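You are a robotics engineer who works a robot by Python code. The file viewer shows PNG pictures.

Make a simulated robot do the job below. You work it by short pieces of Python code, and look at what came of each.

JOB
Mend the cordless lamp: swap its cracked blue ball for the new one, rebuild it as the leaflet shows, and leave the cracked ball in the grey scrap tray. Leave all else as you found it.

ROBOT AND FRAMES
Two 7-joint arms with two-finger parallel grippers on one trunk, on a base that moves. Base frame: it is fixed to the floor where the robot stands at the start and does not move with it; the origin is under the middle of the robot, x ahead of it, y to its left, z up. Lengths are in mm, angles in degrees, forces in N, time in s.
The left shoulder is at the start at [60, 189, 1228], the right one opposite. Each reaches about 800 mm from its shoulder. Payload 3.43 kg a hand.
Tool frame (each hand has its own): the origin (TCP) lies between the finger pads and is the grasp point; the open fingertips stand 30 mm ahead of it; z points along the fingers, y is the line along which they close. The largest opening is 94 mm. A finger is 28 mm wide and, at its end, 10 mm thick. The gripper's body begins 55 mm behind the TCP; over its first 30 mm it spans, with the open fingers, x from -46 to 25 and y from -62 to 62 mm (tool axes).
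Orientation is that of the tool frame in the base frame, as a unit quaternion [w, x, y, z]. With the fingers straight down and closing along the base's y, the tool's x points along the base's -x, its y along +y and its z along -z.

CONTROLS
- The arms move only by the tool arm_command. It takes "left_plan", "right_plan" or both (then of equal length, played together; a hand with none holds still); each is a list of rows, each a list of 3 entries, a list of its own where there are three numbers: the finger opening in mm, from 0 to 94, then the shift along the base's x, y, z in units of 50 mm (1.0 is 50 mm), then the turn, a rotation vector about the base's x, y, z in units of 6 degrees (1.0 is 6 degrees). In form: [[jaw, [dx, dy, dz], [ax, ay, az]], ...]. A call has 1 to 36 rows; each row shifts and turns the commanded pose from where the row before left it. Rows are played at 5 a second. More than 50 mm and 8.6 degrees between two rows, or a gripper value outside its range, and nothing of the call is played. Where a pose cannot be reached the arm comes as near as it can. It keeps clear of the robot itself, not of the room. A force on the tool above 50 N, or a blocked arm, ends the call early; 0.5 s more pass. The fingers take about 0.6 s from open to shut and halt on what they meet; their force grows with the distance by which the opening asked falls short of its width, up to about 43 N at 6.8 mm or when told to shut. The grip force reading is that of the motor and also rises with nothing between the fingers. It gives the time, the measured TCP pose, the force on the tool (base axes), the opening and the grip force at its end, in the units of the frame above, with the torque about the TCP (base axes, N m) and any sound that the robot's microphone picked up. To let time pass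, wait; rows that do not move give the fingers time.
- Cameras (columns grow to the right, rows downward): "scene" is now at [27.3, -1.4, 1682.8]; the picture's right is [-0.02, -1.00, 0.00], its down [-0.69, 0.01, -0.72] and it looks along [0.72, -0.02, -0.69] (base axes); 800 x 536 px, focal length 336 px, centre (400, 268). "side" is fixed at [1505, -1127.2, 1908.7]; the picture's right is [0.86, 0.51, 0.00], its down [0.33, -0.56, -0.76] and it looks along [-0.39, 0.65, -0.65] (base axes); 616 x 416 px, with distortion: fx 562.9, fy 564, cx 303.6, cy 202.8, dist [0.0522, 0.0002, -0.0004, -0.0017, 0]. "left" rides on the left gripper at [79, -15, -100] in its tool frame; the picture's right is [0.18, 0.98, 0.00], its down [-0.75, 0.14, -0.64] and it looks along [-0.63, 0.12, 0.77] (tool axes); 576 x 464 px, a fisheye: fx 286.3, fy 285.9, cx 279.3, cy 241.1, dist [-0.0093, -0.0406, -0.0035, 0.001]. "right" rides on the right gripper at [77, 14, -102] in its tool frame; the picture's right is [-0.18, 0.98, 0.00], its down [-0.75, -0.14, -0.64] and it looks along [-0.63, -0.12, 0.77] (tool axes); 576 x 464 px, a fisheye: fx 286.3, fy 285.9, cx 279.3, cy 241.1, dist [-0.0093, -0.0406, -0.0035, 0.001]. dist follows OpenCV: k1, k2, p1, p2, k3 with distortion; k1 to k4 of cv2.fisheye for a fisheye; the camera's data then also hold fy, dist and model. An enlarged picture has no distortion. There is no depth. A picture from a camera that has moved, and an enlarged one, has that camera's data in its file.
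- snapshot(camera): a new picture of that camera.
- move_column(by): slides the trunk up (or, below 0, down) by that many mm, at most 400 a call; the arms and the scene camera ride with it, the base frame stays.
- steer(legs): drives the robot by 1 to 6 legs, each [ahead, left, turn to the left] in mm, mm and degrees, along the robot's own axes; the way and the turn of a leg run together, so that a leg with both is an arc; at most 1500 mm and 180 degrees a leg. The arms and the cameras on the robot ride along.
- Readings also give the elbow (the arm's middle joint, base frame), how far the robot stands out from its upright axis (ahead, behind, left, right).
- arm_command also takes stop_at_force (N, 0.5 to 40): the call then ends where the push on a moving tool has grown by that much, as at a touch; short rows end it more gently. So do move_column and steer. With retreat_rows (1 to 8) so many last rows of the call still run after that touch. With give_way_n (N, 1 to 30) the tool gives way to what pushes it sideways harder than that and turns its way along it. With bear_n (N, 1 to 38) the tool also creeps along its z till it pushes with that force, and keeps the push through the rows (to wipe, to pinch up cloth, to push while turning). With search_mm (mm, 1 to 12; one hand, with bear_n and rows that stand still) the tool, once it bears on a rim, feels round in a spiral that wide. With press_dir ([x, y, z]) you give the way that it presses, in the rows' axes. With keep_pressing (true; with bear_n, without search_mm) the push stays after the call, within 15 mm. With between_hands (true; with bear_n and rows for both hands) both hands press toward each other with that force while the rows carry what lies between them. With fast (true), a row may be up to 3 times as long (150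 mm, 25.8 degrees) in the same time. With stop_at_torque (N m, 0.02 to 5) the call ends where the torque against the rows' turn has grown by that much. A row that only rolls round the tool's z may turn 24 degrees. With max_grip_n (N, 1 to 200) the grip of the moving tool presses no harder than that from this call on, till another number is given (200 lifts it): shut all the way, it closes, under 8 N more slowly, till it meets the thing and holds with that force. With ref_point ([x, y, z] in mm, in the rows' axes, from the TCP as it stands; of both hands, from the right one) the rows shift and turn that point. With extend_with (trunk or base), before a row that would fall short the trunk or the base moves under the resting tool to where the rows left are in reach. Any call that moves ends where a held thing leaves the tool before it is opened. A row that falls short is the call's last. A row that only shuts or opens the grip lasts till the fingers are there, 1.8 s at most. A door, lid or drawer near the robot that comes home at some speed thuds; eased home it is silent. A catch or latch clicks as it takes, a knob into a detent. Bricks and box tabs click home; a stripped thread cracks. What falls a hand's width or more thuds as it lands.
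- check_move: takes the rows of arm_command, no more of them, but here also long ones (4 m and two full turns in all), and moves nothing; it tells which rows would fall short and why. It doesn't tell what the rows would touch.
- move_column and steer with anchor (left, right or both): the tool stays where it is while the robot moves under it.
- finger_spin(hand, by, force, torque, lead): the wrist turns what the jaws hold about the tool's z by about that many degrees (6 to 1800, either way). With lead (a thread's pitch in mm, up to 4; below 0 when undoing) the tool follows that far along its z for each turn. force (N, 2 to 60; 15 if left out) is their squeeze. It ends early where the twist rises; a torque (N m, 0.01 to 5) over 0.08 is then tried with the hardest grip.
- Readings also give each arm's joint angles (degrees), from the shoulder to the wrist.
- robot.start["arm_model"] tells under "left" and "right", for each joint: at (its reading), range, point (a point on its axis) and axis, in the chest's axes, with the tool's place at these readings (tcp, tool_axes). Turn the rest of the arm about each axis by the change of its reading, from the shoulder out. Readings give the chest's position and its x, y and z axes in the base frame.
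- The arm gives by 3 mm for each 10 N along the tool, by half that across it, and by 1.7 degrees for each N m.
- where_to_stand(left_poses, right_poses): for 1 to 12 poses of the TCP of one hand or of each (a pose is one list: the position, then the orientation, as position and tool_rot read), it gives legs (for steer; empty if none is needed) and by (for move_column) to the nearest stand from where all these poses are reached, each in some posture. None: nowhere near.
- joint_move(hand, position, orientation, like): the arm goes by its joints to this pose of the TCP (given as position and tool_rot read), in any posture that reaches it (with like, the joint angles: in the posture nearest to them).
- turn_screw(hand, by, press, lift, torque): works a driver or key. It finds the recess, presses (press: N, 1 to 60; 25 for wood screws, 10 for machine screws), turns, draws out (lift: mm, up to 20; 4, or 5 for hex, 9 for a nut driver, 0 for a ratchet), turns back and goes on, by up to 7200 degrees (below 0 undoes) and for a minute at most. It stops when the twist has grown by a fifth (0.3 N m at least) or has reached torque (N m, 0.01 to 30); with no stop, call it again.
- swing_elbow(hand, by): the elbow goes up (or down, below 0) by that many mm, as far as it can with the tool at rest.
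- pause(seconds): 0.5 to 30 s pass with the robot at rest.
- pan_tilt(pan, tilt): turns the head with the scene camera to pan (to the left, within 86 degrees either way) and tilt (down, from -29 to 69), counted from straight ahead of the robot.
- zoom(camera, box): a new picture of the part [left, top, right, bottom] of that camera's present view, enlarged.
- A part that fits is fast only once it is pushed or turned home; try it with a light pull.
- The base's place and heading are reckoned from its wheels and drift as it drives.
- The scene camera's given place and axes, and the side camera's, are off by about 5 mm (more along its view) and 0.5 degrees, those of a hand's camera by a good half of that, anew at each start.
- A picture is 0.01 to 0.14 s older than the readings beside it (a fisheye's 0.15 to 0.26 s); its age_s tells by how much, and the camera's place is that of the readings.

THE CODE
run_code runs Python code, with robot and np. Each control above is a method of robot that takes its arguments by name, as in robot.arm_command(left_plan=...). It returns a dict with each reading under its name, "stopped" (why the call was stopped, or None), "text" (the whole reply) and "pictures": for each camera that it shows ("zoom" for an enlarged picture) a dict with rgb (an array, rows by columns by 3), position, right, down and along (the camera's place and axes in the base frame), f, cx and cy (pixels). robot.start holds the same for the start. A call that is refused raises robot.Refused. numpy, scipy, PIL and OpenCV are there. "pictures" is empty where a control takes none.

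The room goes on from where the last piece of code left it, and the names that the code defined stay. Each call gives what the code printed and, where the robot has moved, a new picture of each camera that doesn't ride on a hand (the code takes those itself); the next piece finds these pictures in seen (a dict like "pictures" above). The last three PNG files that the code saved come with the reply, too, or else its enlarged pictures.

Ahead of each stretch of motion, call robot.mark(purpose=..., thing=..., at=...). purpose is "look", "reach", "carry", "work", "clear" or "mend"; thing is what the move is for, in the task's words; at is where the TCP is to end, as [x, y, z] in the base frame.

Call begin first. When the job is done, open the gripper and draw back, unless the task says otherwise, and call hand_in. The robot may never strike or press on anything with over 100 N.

Request:
begin()

```text
The code runs in /workdir/runs/start0.
time_s: 0.0
left_position: [402.4, 212.3, 995.0]
left_tool_rot: [-0.002, 0.0, 1.0, 0.0]
left_wrist_force: [-1.1, -0.9, -0.1]
left_wrist_torque: [0.04, -0.02, -0.01]
left_grip_width: 94.2
left_finger_force: 0.0
left_joint angles: [3.9, 26.8, 23.6, 109.6, 0.0, 20.0, -3.9]
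left_elbow: [275.3, 205.0, 1445.8]
right_position: [327.9, -122.1, 1008.3]
right_tool_rot: [-0.001, 0.0, 1.0, 0.0]
right_wrist_force: [-0.4, -0.2, 0.2]
right_wrist_torque: [0.0, 0.02, -0.02]
right_grip_width: 94.1
right_finger_force: 0.2
right_joint angles: [-14.0, 16.6, 27.6, 123.0, 0.0, 12.7, 14.0]
right_elbow: [235.8, -145.4, 1468.5]
trunk travel left (down, up): [-800.0, 190.0]
robot x, y, heading: [-0.9, -0.5, 0.0]
stands out: [448.0, 230.0, 275.0, 268.0]
chest position: [1.1, 0.1, 1228.5]
chest axes: [[1.0, 0.0, -0.0015], [0.0, 1.0, -0.0003], [0.0015, 0.0003, 1.0]]
head pan, tilt: [-1.2, 43.8]
at 0 s; pictures: scene, side
```

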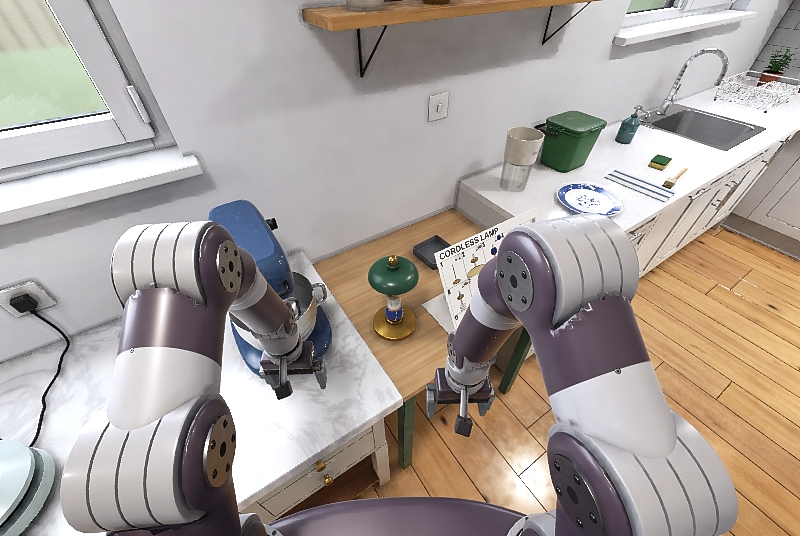

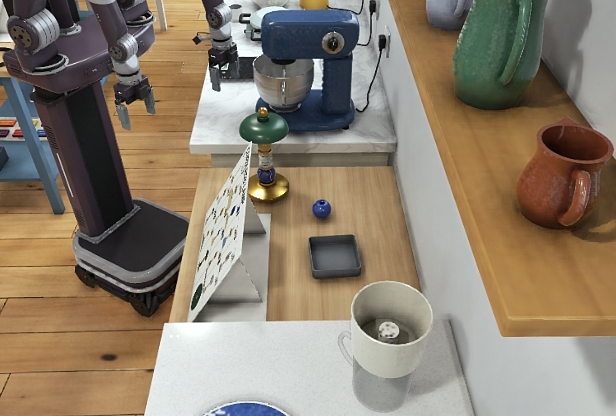

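```python
from PIL import Image
def save(p,name):
    Image.fromarray(p['rgb']).save(name)
a=robot.zoom(camera='scene',box=[350,230,470,350]); save(a['pictures']['zoom'],'a.png')
b=robot.zoom(camera='scene',box=[420,205,550,335]); save(b['pictures']['zoom'],'b.png')
c=robot.zoom(camera='side',box=[170,95,390,325]); save(c['pictures']['zoom'],'c.png')
print(a['text'])
print({k:v for k,v in a['pictures']['zoom'].items() if k!='rgb'}, a['pictures']['zoom']['rgb'].shape)
print(robot.start.keys())
print(robot.start['arm_model'])
```

```text
4.47 times; it has an f, cx and cy of its own
{'position': array([ 2.7300e+01, -1.4000e+00,  1.6828e+03]), 'right': array([-2.170e-02, -9.998e-01,  3.000e-04]), 'down': array([-0.6932,  0.0149, -0.7206]), 'along': array([ 0.7204, -0.0159, -0.6934]), 'f': 1500.6, 'cx': 355.3, 'cy': 169.7, 'age_s': 0.016} (536, 800, 3)
dict_keys(['stopped', 'text', 'time_s', 'left_position', 'left_tool_rot', 'left_wrist_force', 'left_wrist_torque', 'left_grip_width', 'left_finger_force', 'left_joint angles', 'left_elbow', 'right_position', 'right_tool_rot', 'right_wrist_force', 'right_wrist_torque', 'right_grip_width', 'right_finger_force', 'right_joint angles', 'right_elbow', 'trunk travel left (down, up)', 'robot x, y, heading', 'stands out', 'chest position', 'chest axes', 'head pan, tilt', 'pictures', 'arm_model'])
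{'left': {'at': [3.93, 26.77, 23.58, 109.61, -0.01, 20.02, -3.93], 'range': [[-129.0, 129.0], [-18.0, 155.0], [-26.0, 95.0], [2.0, 147.0], [-164.0, 164.0], [-115.0, 55.0], [-172.0, 172.0]], 'point': [[58.3, 188.5, -99.5], [58.2, 188.5, 0.5], [129.3, 193.3, 142.4], [273.2, 203.2, 217.2], [335.4, 207.5, 147.9], [398.6, 211.9, -24.8], [398.7, 211.9, -94.8]], 'axis': [[-0.0015, -0.0003, 1.0], [-0.0685, 0.9976, 0.0002], [-0.0685, 0.9976, 0.0002], [-0.0685, 0.9976, 0.0002], [-0.3432, -0.0238, 0.939], [-0.0685, 0.9977, 0.0002], [-0.0019, -0.0003, 1.0]], 'slides': [False, False, False, False, False, False, False], 'tcp': [399.0, 211.9, -229.8], 'tool_axes': [[-1.0, 0.0001, -0.0019], [0.0001, 1.0, 0.0003], [0.0019, 0.0003, -1.0]]}, 'right': {'at': [-13.98, 16.6, 27.63, 122.99, -0.03, 12.75, 14.01], 'range': [[-129.0, 129.0], [-18.0, 155.0], [-26.0, 95.0], [2.0, 147.0], [-164.0, 164.0], [-115.0, 55.0], [-172.0, 172.0]], 'point': [[58.3, -189.2, -99.6], [58.2, -189.2, 0.4], [102.0, -178.3, 152.6], [233.4, -145.5, 242.4], [284.9, -132.7, 165.7], [324.7, -122.8, -13.6], [324.8, -122.8, -83.6]], 'axis': [[0.0015, 0.0003, -1.0], [-0.2416, 0.9704, -0.0001], [-0.2416, 0.9704, -0.0001], [-0.2416, 0.9704, -0.0001], [0.216, 0.0537, -0.9749], [-0.2421, 0.9702, -0.0002], [0.002, 0.0003, -1.0]], 'slides': [False, False, False, False, False, False, False], 'tcp': [325.1, -122.8, -218.6], 'tool_axes': [[-1.0, -0.0001, -0.002], [-0.0001, 1.0, 0.0003], [0.002, 0.0003, -1.0]]}}
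at 0 s; pictures: a.png, b.png, c.png
```

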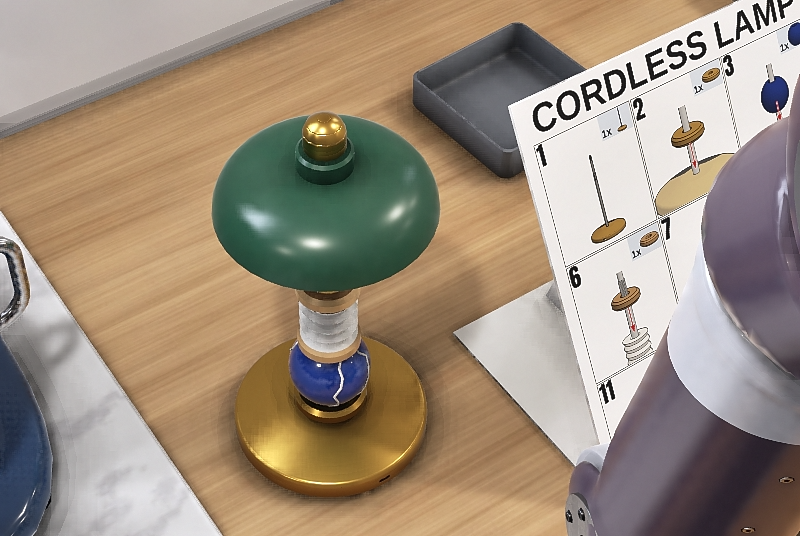

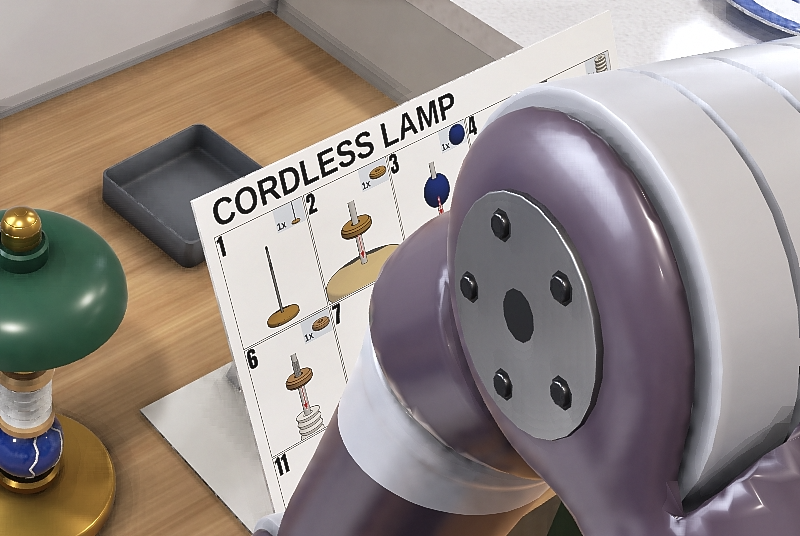

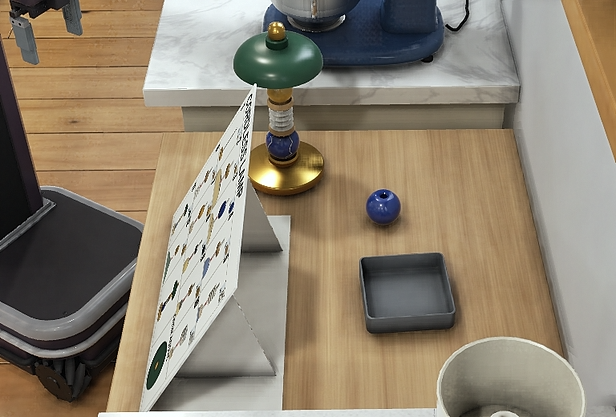

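```python
a=robot.snapshot(camera='right'); save(a['pictures']['right'],'a.png')
b=robot.snapshot(camera='left'); save(b['pictures']['left'],'b.png')
c=robot.zoom(camera='side',box=[220,100,320,205]); save(c['pictures']['zoom'],'c.png')
for r in (a['pictures']['right'],b['pictures']['left'],c['pictures']['zoom']): print({k:v for k,v in r.items() if k!='rgb'})
```

```text
{'position': array([ 250.1, -108.6, 1108.7]), 'right': array([ 1.855e-01,  9.826e-01, -3.000e-04]), 'down': array([ 0.755 , -0.1423,  0.6401]), 'along': array([ 0.629 , -0.1189, -0.7683]), 'f': 286.3, 'cx': 279.3, 'cy': 241.1, 'fy': 285.9, 'dist': array([-0.0093, -0.0406, -0.0035,  0.001 ]), 'model': 'fisheye', 'age_s': 0.177}
{'position': array([ 322.9,  197.7, 1095.6]), 'right': array([-1.850e-01,  9.827e-01,  5.000e-04]), 'down': array([0.7532, 0.1414, 0.6425]), 'along': array([ 0.6313,  0.1192, -0.7663]), 'f': 286.3, 'cx': 279.3, 'cy': 241.1, 'fy': 285.9, 'dist': array([-0.0093, -0.0406, -0.0035,  0.001 ]), 'model': 'fisheye', 'age_s': 0.185}
{'position': array([ 1505. , -1127.2,  1908.7]), 'right': array([0.8595, 0.5112, 0.    ]), 'down': array([ 0.3317, -0.5577, -0.7609]), 'along': array([-0.3889,  0.654 , -0.6489]), 'f': 2243.4, 'cx': 441.4, 'cy': 408.2, 'age_s': 0.077}
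at 0 s; pictures: a.png, b.png, c.png
```

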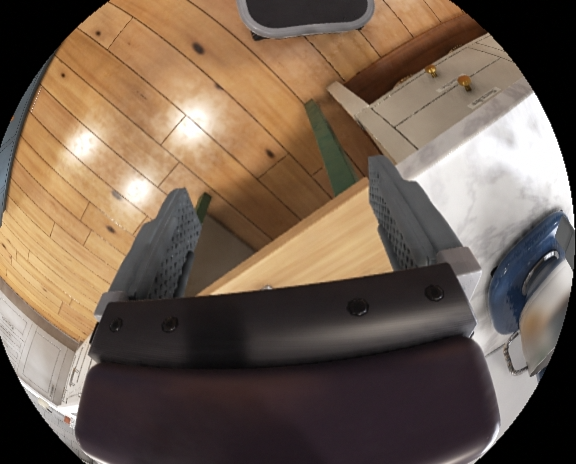

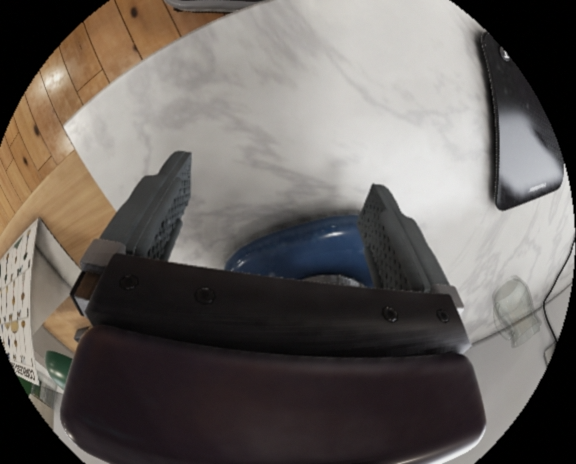

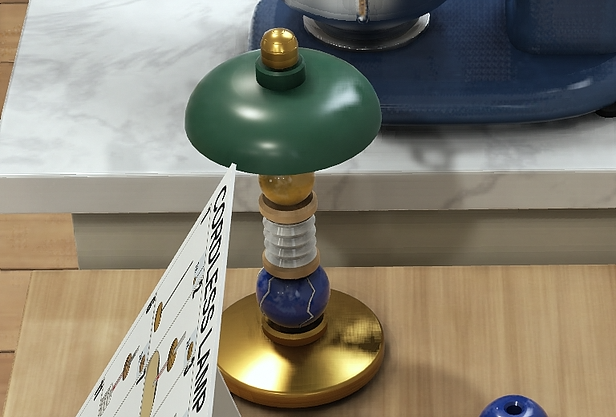

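```python
import cv2
def ray(p,u,v):
    f=p['f']; fy=p.get('fy',f)
    if p.get('model')=='fisheye':
        K=np.array([[f,0,p['cx']],[0,fy,p['cy']],[0,0,1.]])
        x,y=cv2.fisheye.undistortPoints(np.array([[[u,v]]],float),K,np.array(p['dist'],float))[0,0]
    elif 'dist' in p and p['dist'] is not None:
        K=np.array([[f,0,p['cx']],[0,fy,p['cy']],[0,0,1.]])
        x,y=cv2.undistortPoints(np.array([[[u,v]]],float),K,np.array(p['dist'],float))[0,0]
    else:
        x,y=(u-p['cx'])/f,(v-p['cy'])/fy
    d=x*np.array(p['right'])+y*np.array(p['down'])+np.array(p['along'])
    return np.array(p['position'],float),d/np.linalg.norm(d)
def proj(p,P):
    P=np.atleast_2d(np.array(P,float))-np.array(p['position'])
    c=np.stack([P@p['right'],P@p['down'],P@p['along']],1)
    f=p['f']; fy=p.get('fy',f)
    K=np.array([[f,0,p['cx']],[0,fy,p['cy']],[0,0,1.]])
    if p.get('model')=='fisheye':
        r=np.hypot(c[:,0],c[:,1]); th=np.arctan2(r,c[:,2]); k=p['dist']
        td=th*(1+k[0]*th**2+k[1]*th**4+k[2]*th**6+k[3]*th**8)
        return np.stack([p['cx']+f*td*c[:,0]/r,p['cy']+fy*td*c[:,1]/r],1)
    d=np.array(p['dist'],float) if p.get('dist') is not None else np.zeros(5)
    return cv2.projectPoints(c,np.zeros(3),np.zeros(3),K,d)[0][:,0]
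def tri(*rs):
    A=np.zeros((3,3));b=np.zeros(3)
    for o,d in rs:
        M=np.eye(3)-np.outer(d,d);A+=M;b+=M@o
    X=np.linalg.solve(A,b)
    return X.round(1),[round(float(np.linalg.norm(np.cross(X-o,d))),1) for o,d in rs]
def onz(r,z):
    o,d=r; return (o+d*(z-o[2])/d[2]).round(1)
def Z(cam,box,name=None):
    p=robot.zoom(camera=cam,box=box)['pictures']['zoom']
    if name: save(p,name)
    return p
A=Z('scene',[350,230,470,350]); B=Z('scene',[420,205,550,335]); C=Z('side',[170,95,390,325]); D=Z('side',[220,100,320,205])
print('finial',tri(ray(A,324,131),ray(D,279,46)))
print('ball',tri(ray(A,329,369),ray(D,292,293)))
print('base',tri(ray(A,331,410),ray(D,296,343)))
print('leaf tl',tri(ray(A,509,105),ray(D,235,163)))
print('stand corner',tri(ray(A,454,332),ray(C,290,216)))
print('tray far-left corner',tri(ray(B,103,171),ray(C,441,254)))
print('tray far-right corner',tri(ray(B,199,124),ray(C,455,316)))
S=robot.start['pictures']['scene']; SD=robot.start['pictures']['side']
print('counter corner',tri(ray(S,403,402),ray(C,143,89)))
```

```text
finial (array([ 699.1,    2.4, 1068.7]), [0.4, 0.4])
ball (array([696.4,   3.4, 844.3]), [1.2, 1.2])
base (array([697.7,   2.7, 795.2]), [1.6, 1.6])
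leaf tl (array([ 740.7, -114.8, 1051.2]), [0.0, 0.0])
stand corner (array([774.6, -94. , 788.1]), [0.4, 0.4])
tray far-left corner (array([1043.4,  -76.4,  820.5]), [1.7, 1.7])
tray far-right corner (array([1118. , -177.2,  816.6]), [2.4, 2.4])
counter corner (array([403.6, -12.9, 859.4]), [5.6, 5.6])
at 0 s; pictures: 009_zoom.png, 010_zoom.png, 011_zoom.png
```

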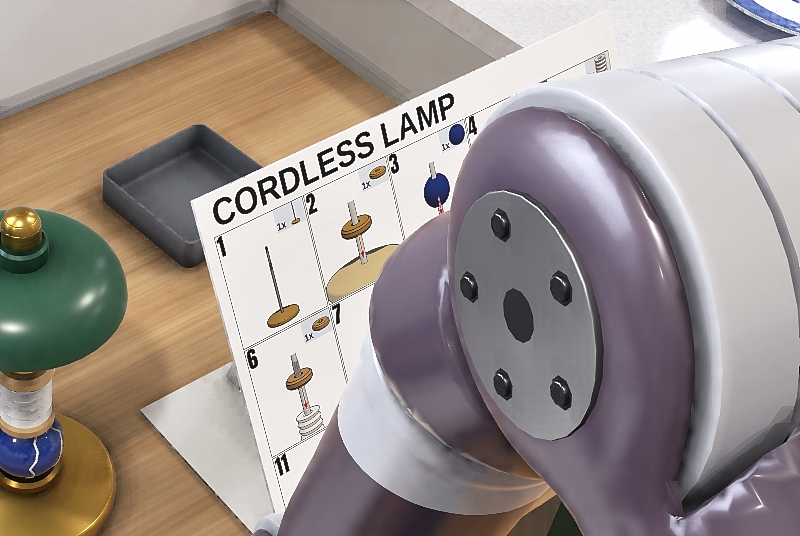

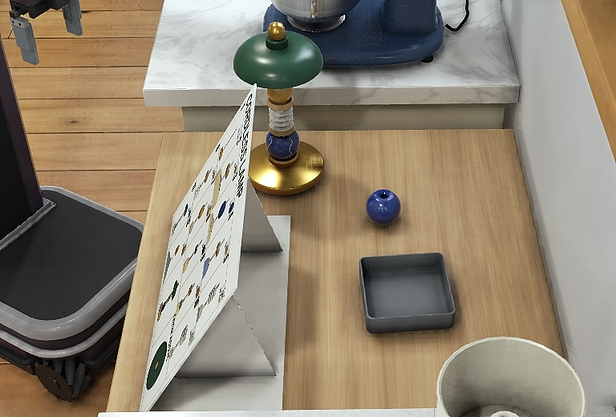

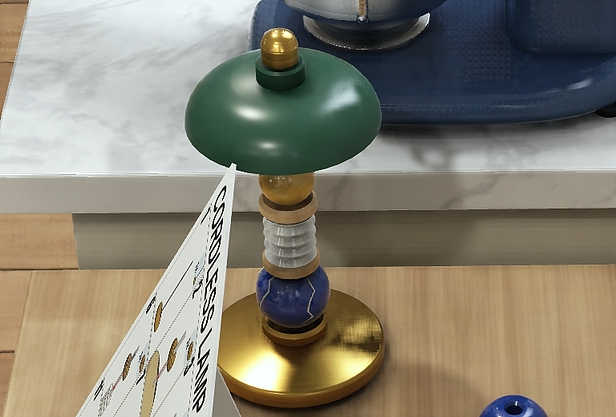

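```python
zt=786
for n,(u,v) in dict(ball=(383,207)).items(): print(n,onz(ray(C,u,v),zt+24))
for n,(u,v) in dict(t_front_left=(162,132),t_back_left=(513,129),t_front_r=(108,410),t_back_r=(565,355),stand1=(290,216),stand2=(283,408),leafbr=(140,410)).items(): print(n,onz(ray(C,u,v),zt))
for (u,v) in [(361,258),(441,254),(455,316),(366,320)]: print('tray',onz(ray(C,u,v),818))
def topview(p,z,x0=0,x1=1400,y0=-700,y1=700,s=2):
    xs=np.arange(x1,x0,-s); ys=np.arange(y1,y0,-s)
    X,Y=np.meshgrid(xs,ys,indexing='ij')
    uv=proj(p,np.stack([X.ravel(),Y.ravel(),np.full(X.size,z)],1)).reshape(X.shape+(2,)).astype(np.float32)
    im=cv2.remap(p['rgb'],uv[...,0],uv[...,1],cv2.INTER_LINEAR).copy()
    for x in range(int(np.ceil(x0/100))*100,x1,100):
        r=int((x1-x)/s); cv2.line(im,(0,r),(im.shape[1],r),(255,0,0),1); cv2.putText(im,str(x),(0,r-2),0,0.4,(255,255,0))
    for y in range(int(np.ceil(y0/100))*100,y1,100):
        c=int((y1-y)/s); cv2.line(im,(c,0),(c,im.shape[0]),(255,0,0),1); cv2.putText(im,str(y),(c+1,10),0,0.4,(255,255,0))
    return im
Image.fromarray(np.hstack([topview(S,zt),topview(SD,zt)])).save('a.png')
E=Z('side',[185,135,260,325],'b.png')
```

```text
ball [907.1 -17.7 810. ]
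t_front_left [446.5 -18.1 786. ]
t_back_left [991.9 316.8 786. ]
t_front_r [ 778.9 -548.8  786. ]
t_back_r [1274.9 -140.8  786. ]
stand1 [773.3 -91.6 786. ]
stand2 [ 980.9 -424.8  786. ]
leafbr [ 816.2 -526.7  786. ]
tray [ 940.7 -146.5  818. ]
tray [1041.9  -76.   818. ]
tray [1117.8 -181.1  818. ]
tray [1011.4 -253.4  818. ]
at 0 s; pictures: a.png, b.png
```

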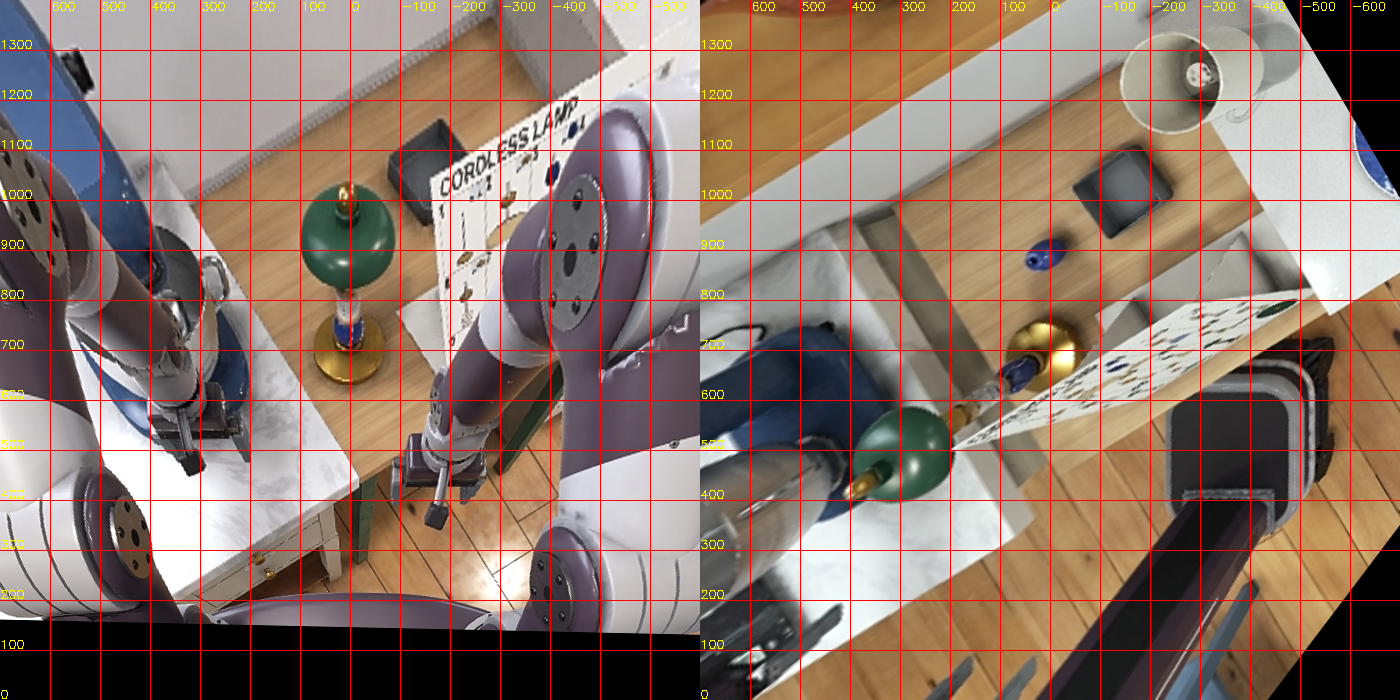

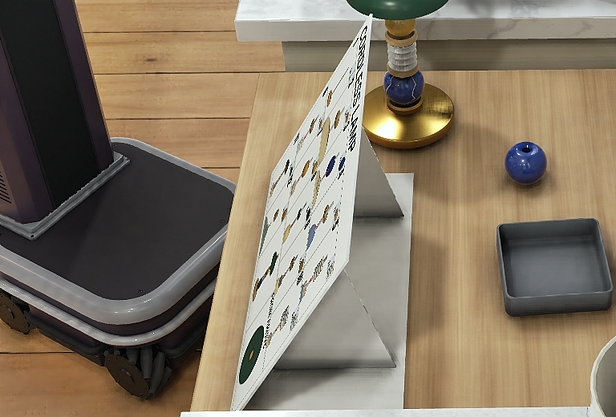

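```python
F=Z('side',[40,170,240,330],'a.png')
G=Z('scene',[330,300,590,500],'b.png')
H=Z('side',[190,0,410,170],'c.png')
R0=robot.snapshot(camera='right')['pictures']['right']
for z in (200,250,300):
    print(z,[onz(ray(R0,u,v),z)[:2] for u,v in [(240,10),(258,33),(360,29),(373,5)]],[onz(ray(SD,u,v),z)[:2] for u,v in [(73,243),(147,287),(183,250),(180,213)]])
print('legs',onz(ray(S,405,466),0),onz(ray(S,505,391),0))
```

```text
200 [array([ 101. , -198.5]), array([ 195.5, -162.5]), array([218.8, 145.1]), array([127. , 204.4])] [array([-230.8, -136.4]), array([ 210.4, -163. ]), array([198.6,  68.2]), array([ 32.7, 244.9])]
250 [array([ 109.2, -193.5]), array([ 198.5, -159.6]), array([220.5, 131.1]), array([133.7, 187.2])] [array([-180. , -165.4]), array([ 248.3, -191.2]), array([236.8,  33.2]), array([ 75.8, 204.7])]
300 [array([ 117.4, -188.6]), array([ 201.5, -156.6]), array([222.2, 117.1]), array([140.5, 170. ])] [array([-129.2, -194.4]), array([ 286.2, -219.4]), array([275. ,  -1.8]), array([118.9, 164.6])]
legs [496.3 -34.5   0. ] [ 835.8 -569.1    0. ]
at 0 s; pictures: a.png, b.png, c.png
```

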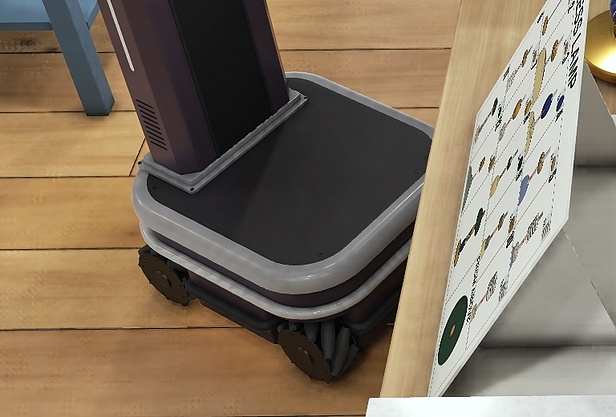

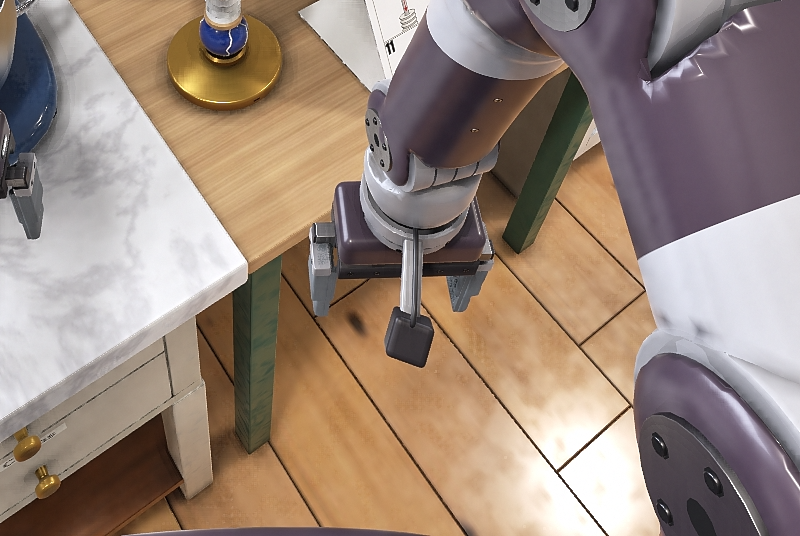

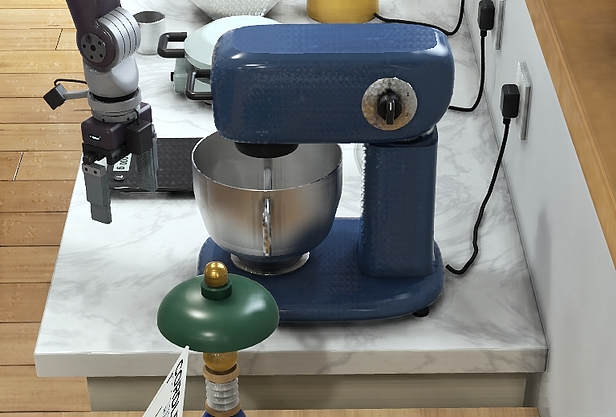

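```python
U=np.array([0.848,0.53,0]);V=np.array([-0.53,0.848,0]);O=np.array([446.5,-18.1,0])
def T(P): P=np.array(P,float); return np.array([(P-O)@U,(P-O)@V,P[2]]).round(1)
def W(u,v,z): return O+u*U+v*V+np.array([0,0,z])
print('tr',tri(ray(B,610,11),ray(E,348,262)))
TL=np.array([740.7,-114.8,1051.2]); TR=tri(ray(B,610,11),ray(E,348,262))[0]
print(T(TL),T(TR))
zs=[Z('side',[185,y,275,y+62]) for y in (135,180,225,270)]
ex=(TR-TL); Wd=np.linalg.norm(ex); ex/=Wd
BR=onz(ray(C,140,410),788); ey=BR-TR; ey-=ex*(ey@ex); Hh=np.linalg.norm(ey); ey/=Hh
print(Wd,Hh,ey)
def rect(ps,s=3):
    a,b=np.meshgrid(np.arange(-10,Wd+10,1/s),np.arange(-10,Hh+10,1/s))
    P=TL+a[...,None]*ex+b[...,None]*ey
    out=np.zeros(a.shape+(3,),np.uint8)
    for p in ps:
        uv=proj(p,P.reshape(-1,3)).reshape(a.shape+(2,)).astype(np.float32)
        h,w=p['rgb'].shape[:2]
        m=(uv[...,0]>1)&(uv[...,0]<w-2)&(uv[...,1]>1)&(uv[...,1]<h-2)
        im=cv2.remap(p['rgb'],uv[...,0],uv[...,1],cv2.INTER_CUBIC); out[m]=im[m]
    return out
Image.fromarray(rect(zs)).save('a.png')
L1=Z('left',[0,215,90,395],'b.png')
Image.fromarray(rect([L1])).save('c.png')
```

```text
tr (array([ 963. , -475.2, 1051.7]), [0.2, 0.2])
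[ 198.2 -237.9 1051.2] [ 195.7 -661.4 1051.7]
423.4450377557871 304.0808134299555 [-0.42346168 -0.26240031 -0.86707917]
at 0 s; pictures: a.png, b.png, c.png
```

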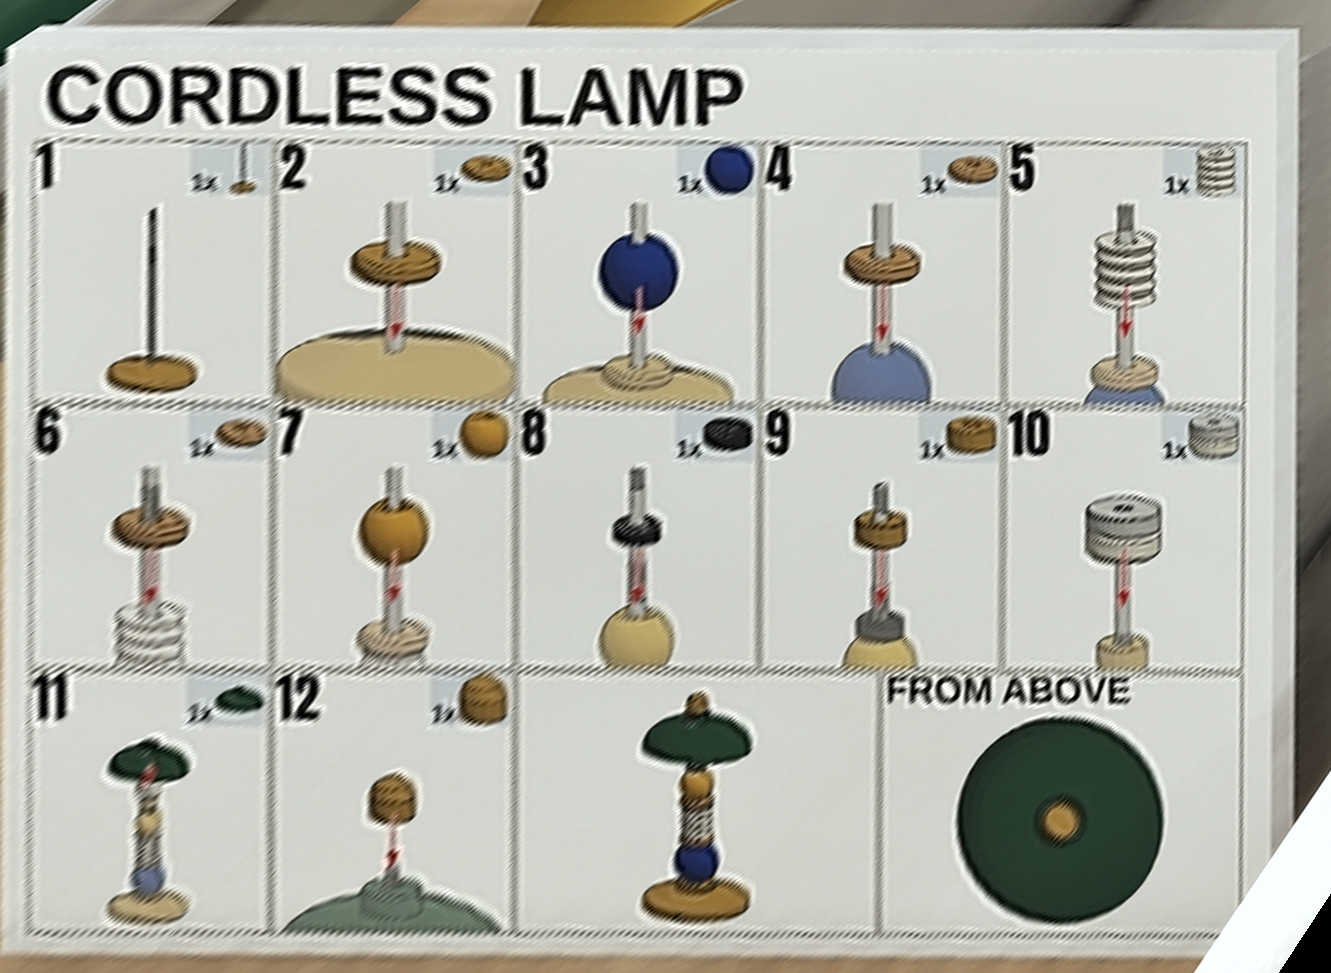

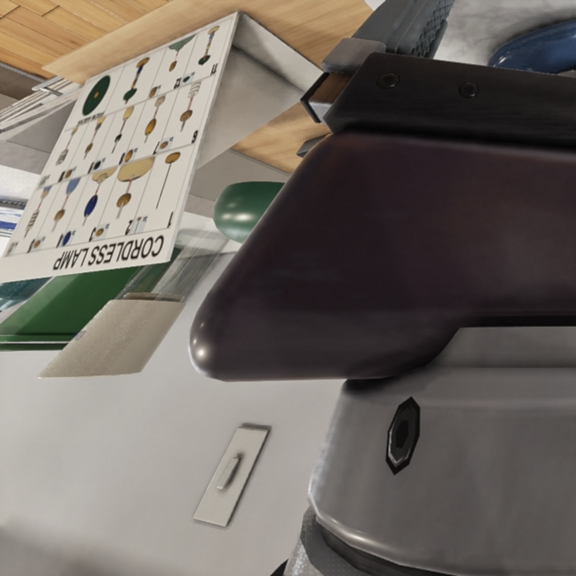

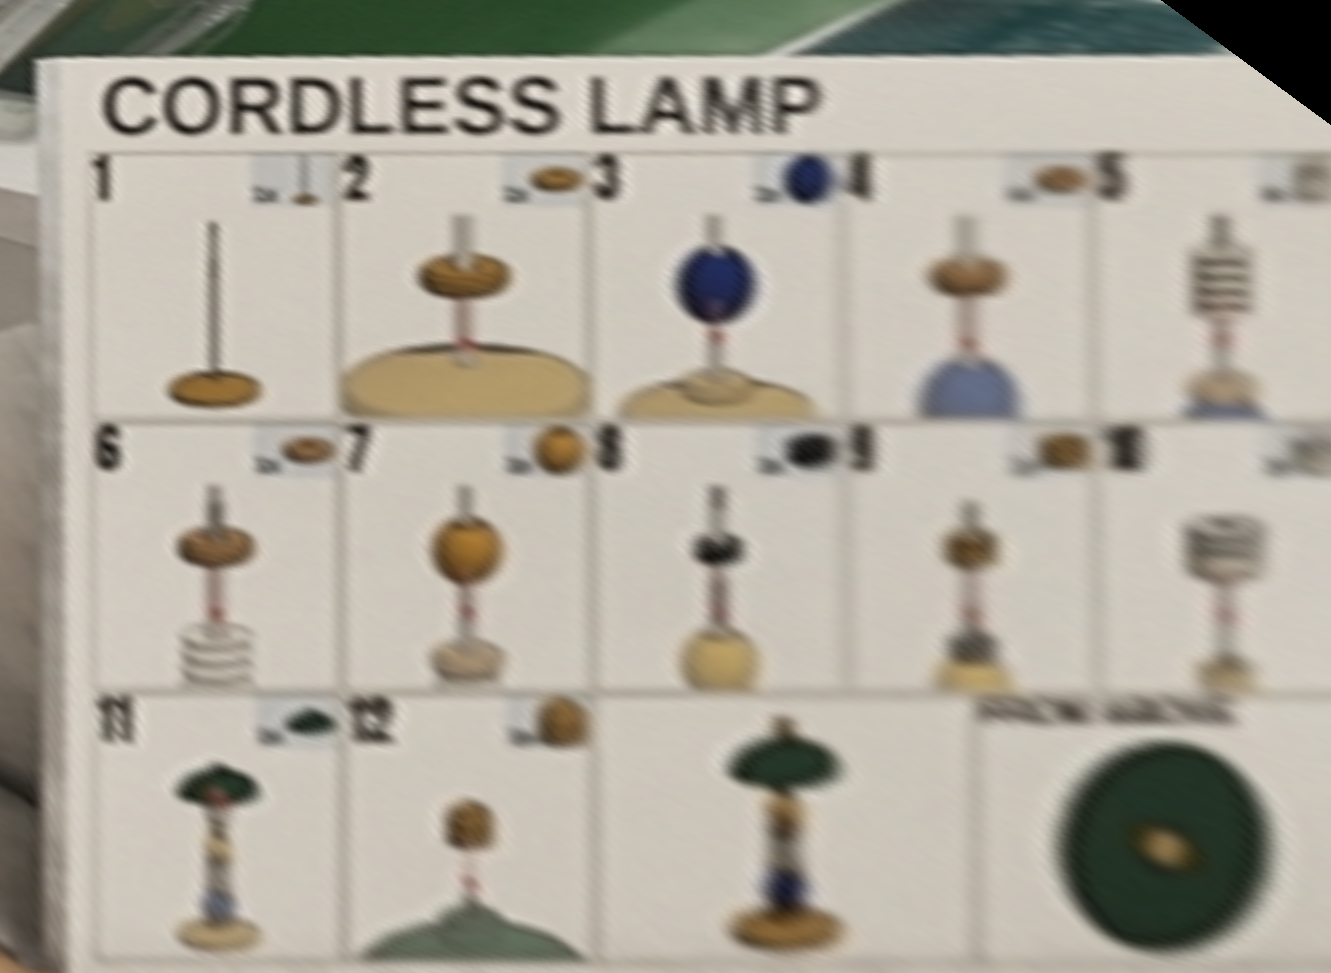

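```python
M=Z('scene',[190,185,370,395],'a.png')
D1=Z('side',[232,100,296,160],'b.png')
D2=Z('side',[232,150,306,205],'c.png')
print({k:v for k,v in D1.items() if k in('f','cx','cy')},{k:v for k,v in D2.items() if k in('f','cx','cy')})
```

```text
{'f': 3924.4, 'cx': 583.3, 'cy': 714.1} {'f': 4275.8, 'cx': 570.3, 'cy': 400.1}
at 0 s; pictures: a.png, b.png, c.png
```

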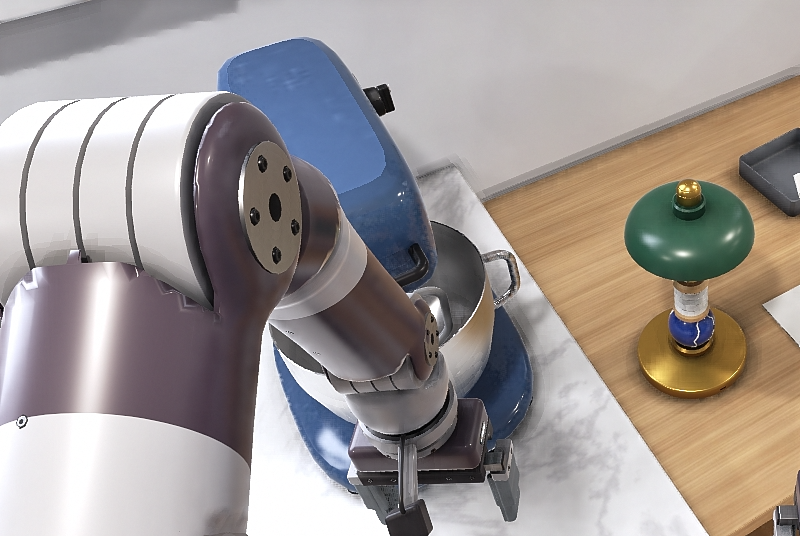

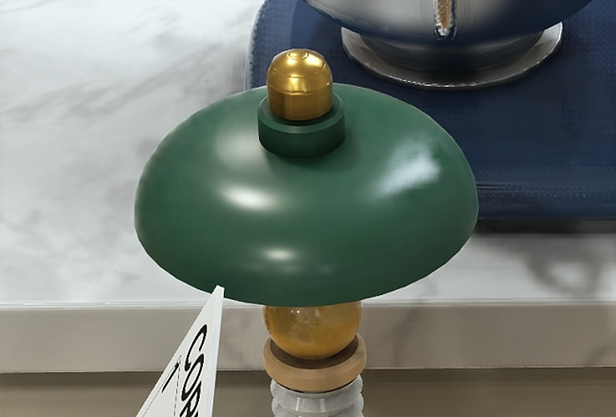

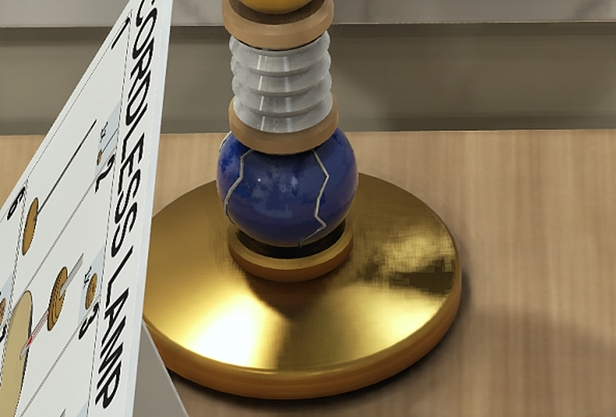

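```python
print('knob',T(tri(ray(M,389,97),ray(H,389,108))[0]))
print('handle top',T(tri(ray(M,508,256),ray(H,267,205))[0]),tri(ray(M,508,256),ray(H,267,205))[1])
print('counter corner',T(tri(ray(G,247,265),ray(H,35,352))[0]),tri(ray(G,247,265),ray(H,35,352))[1])
print('counter back corner',T(tri(ray(M,455,166),ray(H,548,348))[0]))
for u,v in [(200,275),(280,320),(440,300)]: print('mixer base',T(onz(ray(H,u,v),905)))
for u,v in [(533,390),(490,440),(360,490)]: print('mixer base s',T(onz(ray(M,u,v),905)))
L=np.array([698.5,2.8])
def axisfit(p,u,v,r=0):
    o,d=ray(p,u,v); dh=np.linalg.norm(d[:2]); t=((L-o[:2])@d[:2]/dh-r)/dh
    X=o+d*t; depth=(X-o)@p['along']; return round(X[2],1),depth/p['f']
def part(n,p,ul,ur,vm,vts):
    z,s=axisfit(p,(ul+ur)/2,vm); dia=(ur-ul)*s
    print(n,'dia %.1f zc %.1f'%(dia,z),[axisfit(p,(ul+ur)/2,v,dia/2)[0] for v in vts])
part('finial',D1,267,333,82,[98,121])
part('collar',D1,258,345,112,[133,157])
part('shade',D1,135,479,210,[305])
part('amber',D1,263,361,314,[])
part('wood6',D1,263,367,350,[377,392])
part('ribbed',D2,231,332,70,[])
part('wood4',D2,229,339,112,[141,154])
part('ball',D2,217,358,177,[])
part('brass',D2,228,353,240,[270,282])
part('base',D2,125,461,272,[372,398])
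```

```text
knob [ 433.9  116.2 1157.1]
handle top [ 276.6   77.9 1042. ] [7.6, 7.6]
counter corner [-30.2  23.7 864.2] [4.0, 4.0]
counter back corner [649.2  22.8 862.3]
mixer base [187.1 147.1 905. ]
mixer base [296.   33.4 905. ]
mixer base [508.9  76.9 905. ]
mixer base s [200.2 100.5 905. ]
mixer base s [168.6 163.2 905. ]
mixer base s [186.7 291.5 905. ]
finial dia 26.9 zc 1067.3 [np.float64(1067.9), np.float64(1057.1)]
collar dia 35.6 zc 1053.1 [np.float64(1054.2), np.float64(1042.8)]
shade dia 143.6 zc 1005.5 [np.float64(1006.9)]
amber dia 41.8 zc 953.0 []
wood6 dia 44.7 zc 934.3 [np.float64(936.0), np.float64(928.2)]
ribbed dia 40.3 zc 901.9 []
wood4 dia 44.2 zc 881.1 [np.float64(883.2), np.float64(876.7)]
ball dia 57.4 zc 848.2 []
brass dia 51.5 zc 815.5 [np.float64(820.3), np.float64(814.1)]
base dia 139.3 zc 798.6 [np.float64(803.0), np.float64(789.3)]
at 0 s; pictures: none, as the robot has not moved
```

```python
N=Z('side',[296,185,346,232],'a.png')
N2=Z('side',[100,50,180,140],'b.png')
N3=Z('side',[185,10,265,100],'c.png')
print(N['f'],N2['f'],N3['f'])
```

```text
4999.7 2630.7 2638.0
at 0 s; pictures: a.png, b.png, c.png
```

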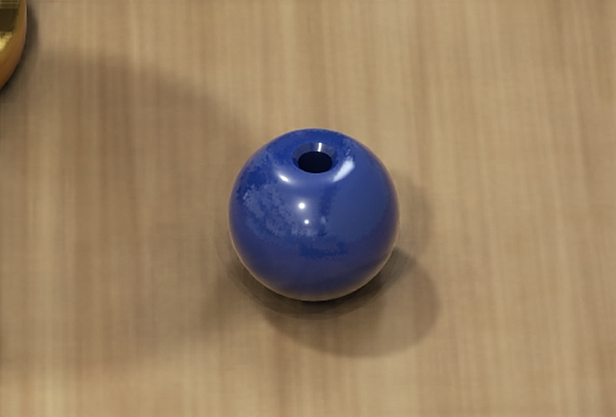

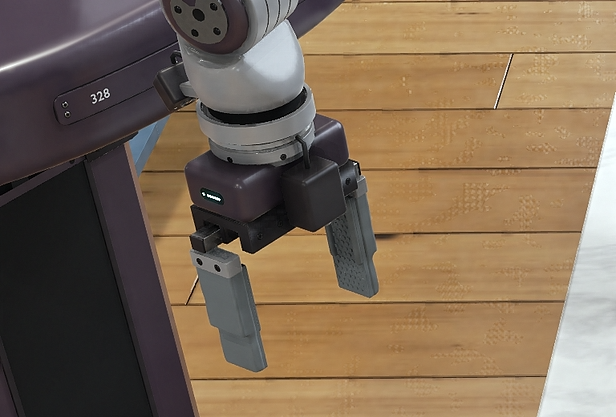

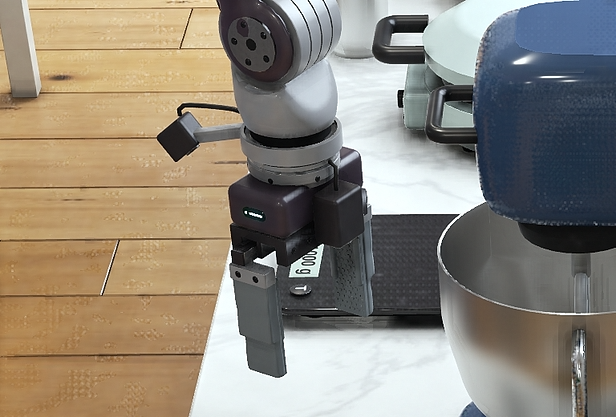

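```python
from scipy.spatial.transform import Rotation as Rot
from scipy.optimize import least_squares
AM=robot.start['arm_model']
def fk(hand,q):
    m=AM[hand]; R=np.eye(3); t=np.zeros(3); pts=[]; axs=[]
    for i in range(7):
        p=np.array(m['point'][i]); a=np.array(m['axis'][i]); a=a/np.linalg.norm(a)
        pts.append(R@p+t); axs.append(R@a)
        Ri=Rot.from_rotvec(a*np.radians(q[i]-m['at'][i])).as_matrix()
        t=R@(p-Ri@p)+t; R=R@Ri
    return R@np.array(m['tcp'])+t, R@np.array(m['tool_axes']).T, np.array(pts), np.array(axs)
for h in('left','right'):
    p,R,pts,ax=fk(h,[0,0,0,0,0,0,0]); print(h,p.round(1),R.round(2).tolist()); print(pts.round(1).tolist()); print(ax.round(2).tolist())
print('shelf',T(tri(ray(S,303,10),ray(SD,502,322))[0]), [T(onz(ray(SD,u,v),z)) for z in(1450,1550) for u,v in[(502,322),(390,0)]],[T(onz(ray(S,u,v),z)) for z in(1450,1550) for u,v in[(303,10),(335,18)]])
# finger overlay
def q2R(q): return Rot.from_quat([q[1],q[2],q[3],q[0]]).as_matrix()
st=robot.start
def overlay(p,Pts,name,sc=2):
    im=cv2.resize(p['rgb'],None,fx=sc,fy=sc,interpolation=cv2.INTER_CUBIC)
    for u,v in proj(p,Pts): cv2.circle(im,(int(round((u+.5)*sc)),int(round((v+.5)*sc))),2,(255,0,0),-1)
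    Image.fromarray(im).save(name)
P=np.array(st['left_position']);R=q2R(st['left_tool_rot'])
pts=[P+R@np.array([x,y,z]) for x in(-14,14) for y in(-57,-47) for z in(30,0)]+[P+R@np.array([79,-15,-100]),P+R@np.array([-46,0,-55]),P+R@np.array([0,0,-205])]
overlay(N3,pts,'a.png')
```

```text
left [ 56.9 188.2 793.5] [[1.0, 0.0, -0.0], [-0.0, 1.0, -0.0], [0.0, 0.0, 1.0]]
[[58.3, 188.5, -99.5], [58.2, 188.5, 0.5], [57.9, 188.4, 159.3], [92.4, 188.4, 318.1], [57.5, 188.4, 404.5], [57.2, 188.3, 588.5], [57.1, 188.3, 658.5]]
[[-0.0, -0.0, 1.0], [0.0, 1.0, 0.0], [0.0, 1.0, 0.0], [0.0, 1.0, 0.0], [0.0, 0.0, -1.0], [0.0, 1.0, 0.0], [0.0, 0.0, -1.0]]
right [  57.  -189.4  793.4] [[1.0, 0.0, -0.0], [-0.0, 1.0, -0.0], [0.0, 0.0, 1.0]]
[[58.3, -189.2, -99.6], [58.2, -189.2, 0.4], [58.0, -189.3, 159.2], [92.4, -189.2, 318.0], [57.6, -189.3, 404.5], [57.3, -189.3, 588.4], [57.2, -189.4, 658.4]]
[[0.0, 0.0, -1.0], [-0.0, 1.0, 0.0], [-0.0, 1.0, 0.0], [-0.0, 1.0, 0.0], [-0.0, -0.0, 1.0], [0.0, 1.0, 0.0], [-0.0, -0.0, 1.0]]
shelf [ 854.3 -529.3 1260.1] [array([  516.3, -1151.6,  1450. ]), array([ 521.9, -299.7, 1450. ]), array([  471.2, -1227.9,  1550. ]), array([ 475.6, -561.7, 1550. ])] [array([1656.5, -503.8, 1450. ]), array([1340.6, -527.7, 1450. ]), array([ 796.1, -185.9, 1550. ]), array([ 615.9, -199.5, 1550. ])]
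at 0 s; pictures: a.png
```

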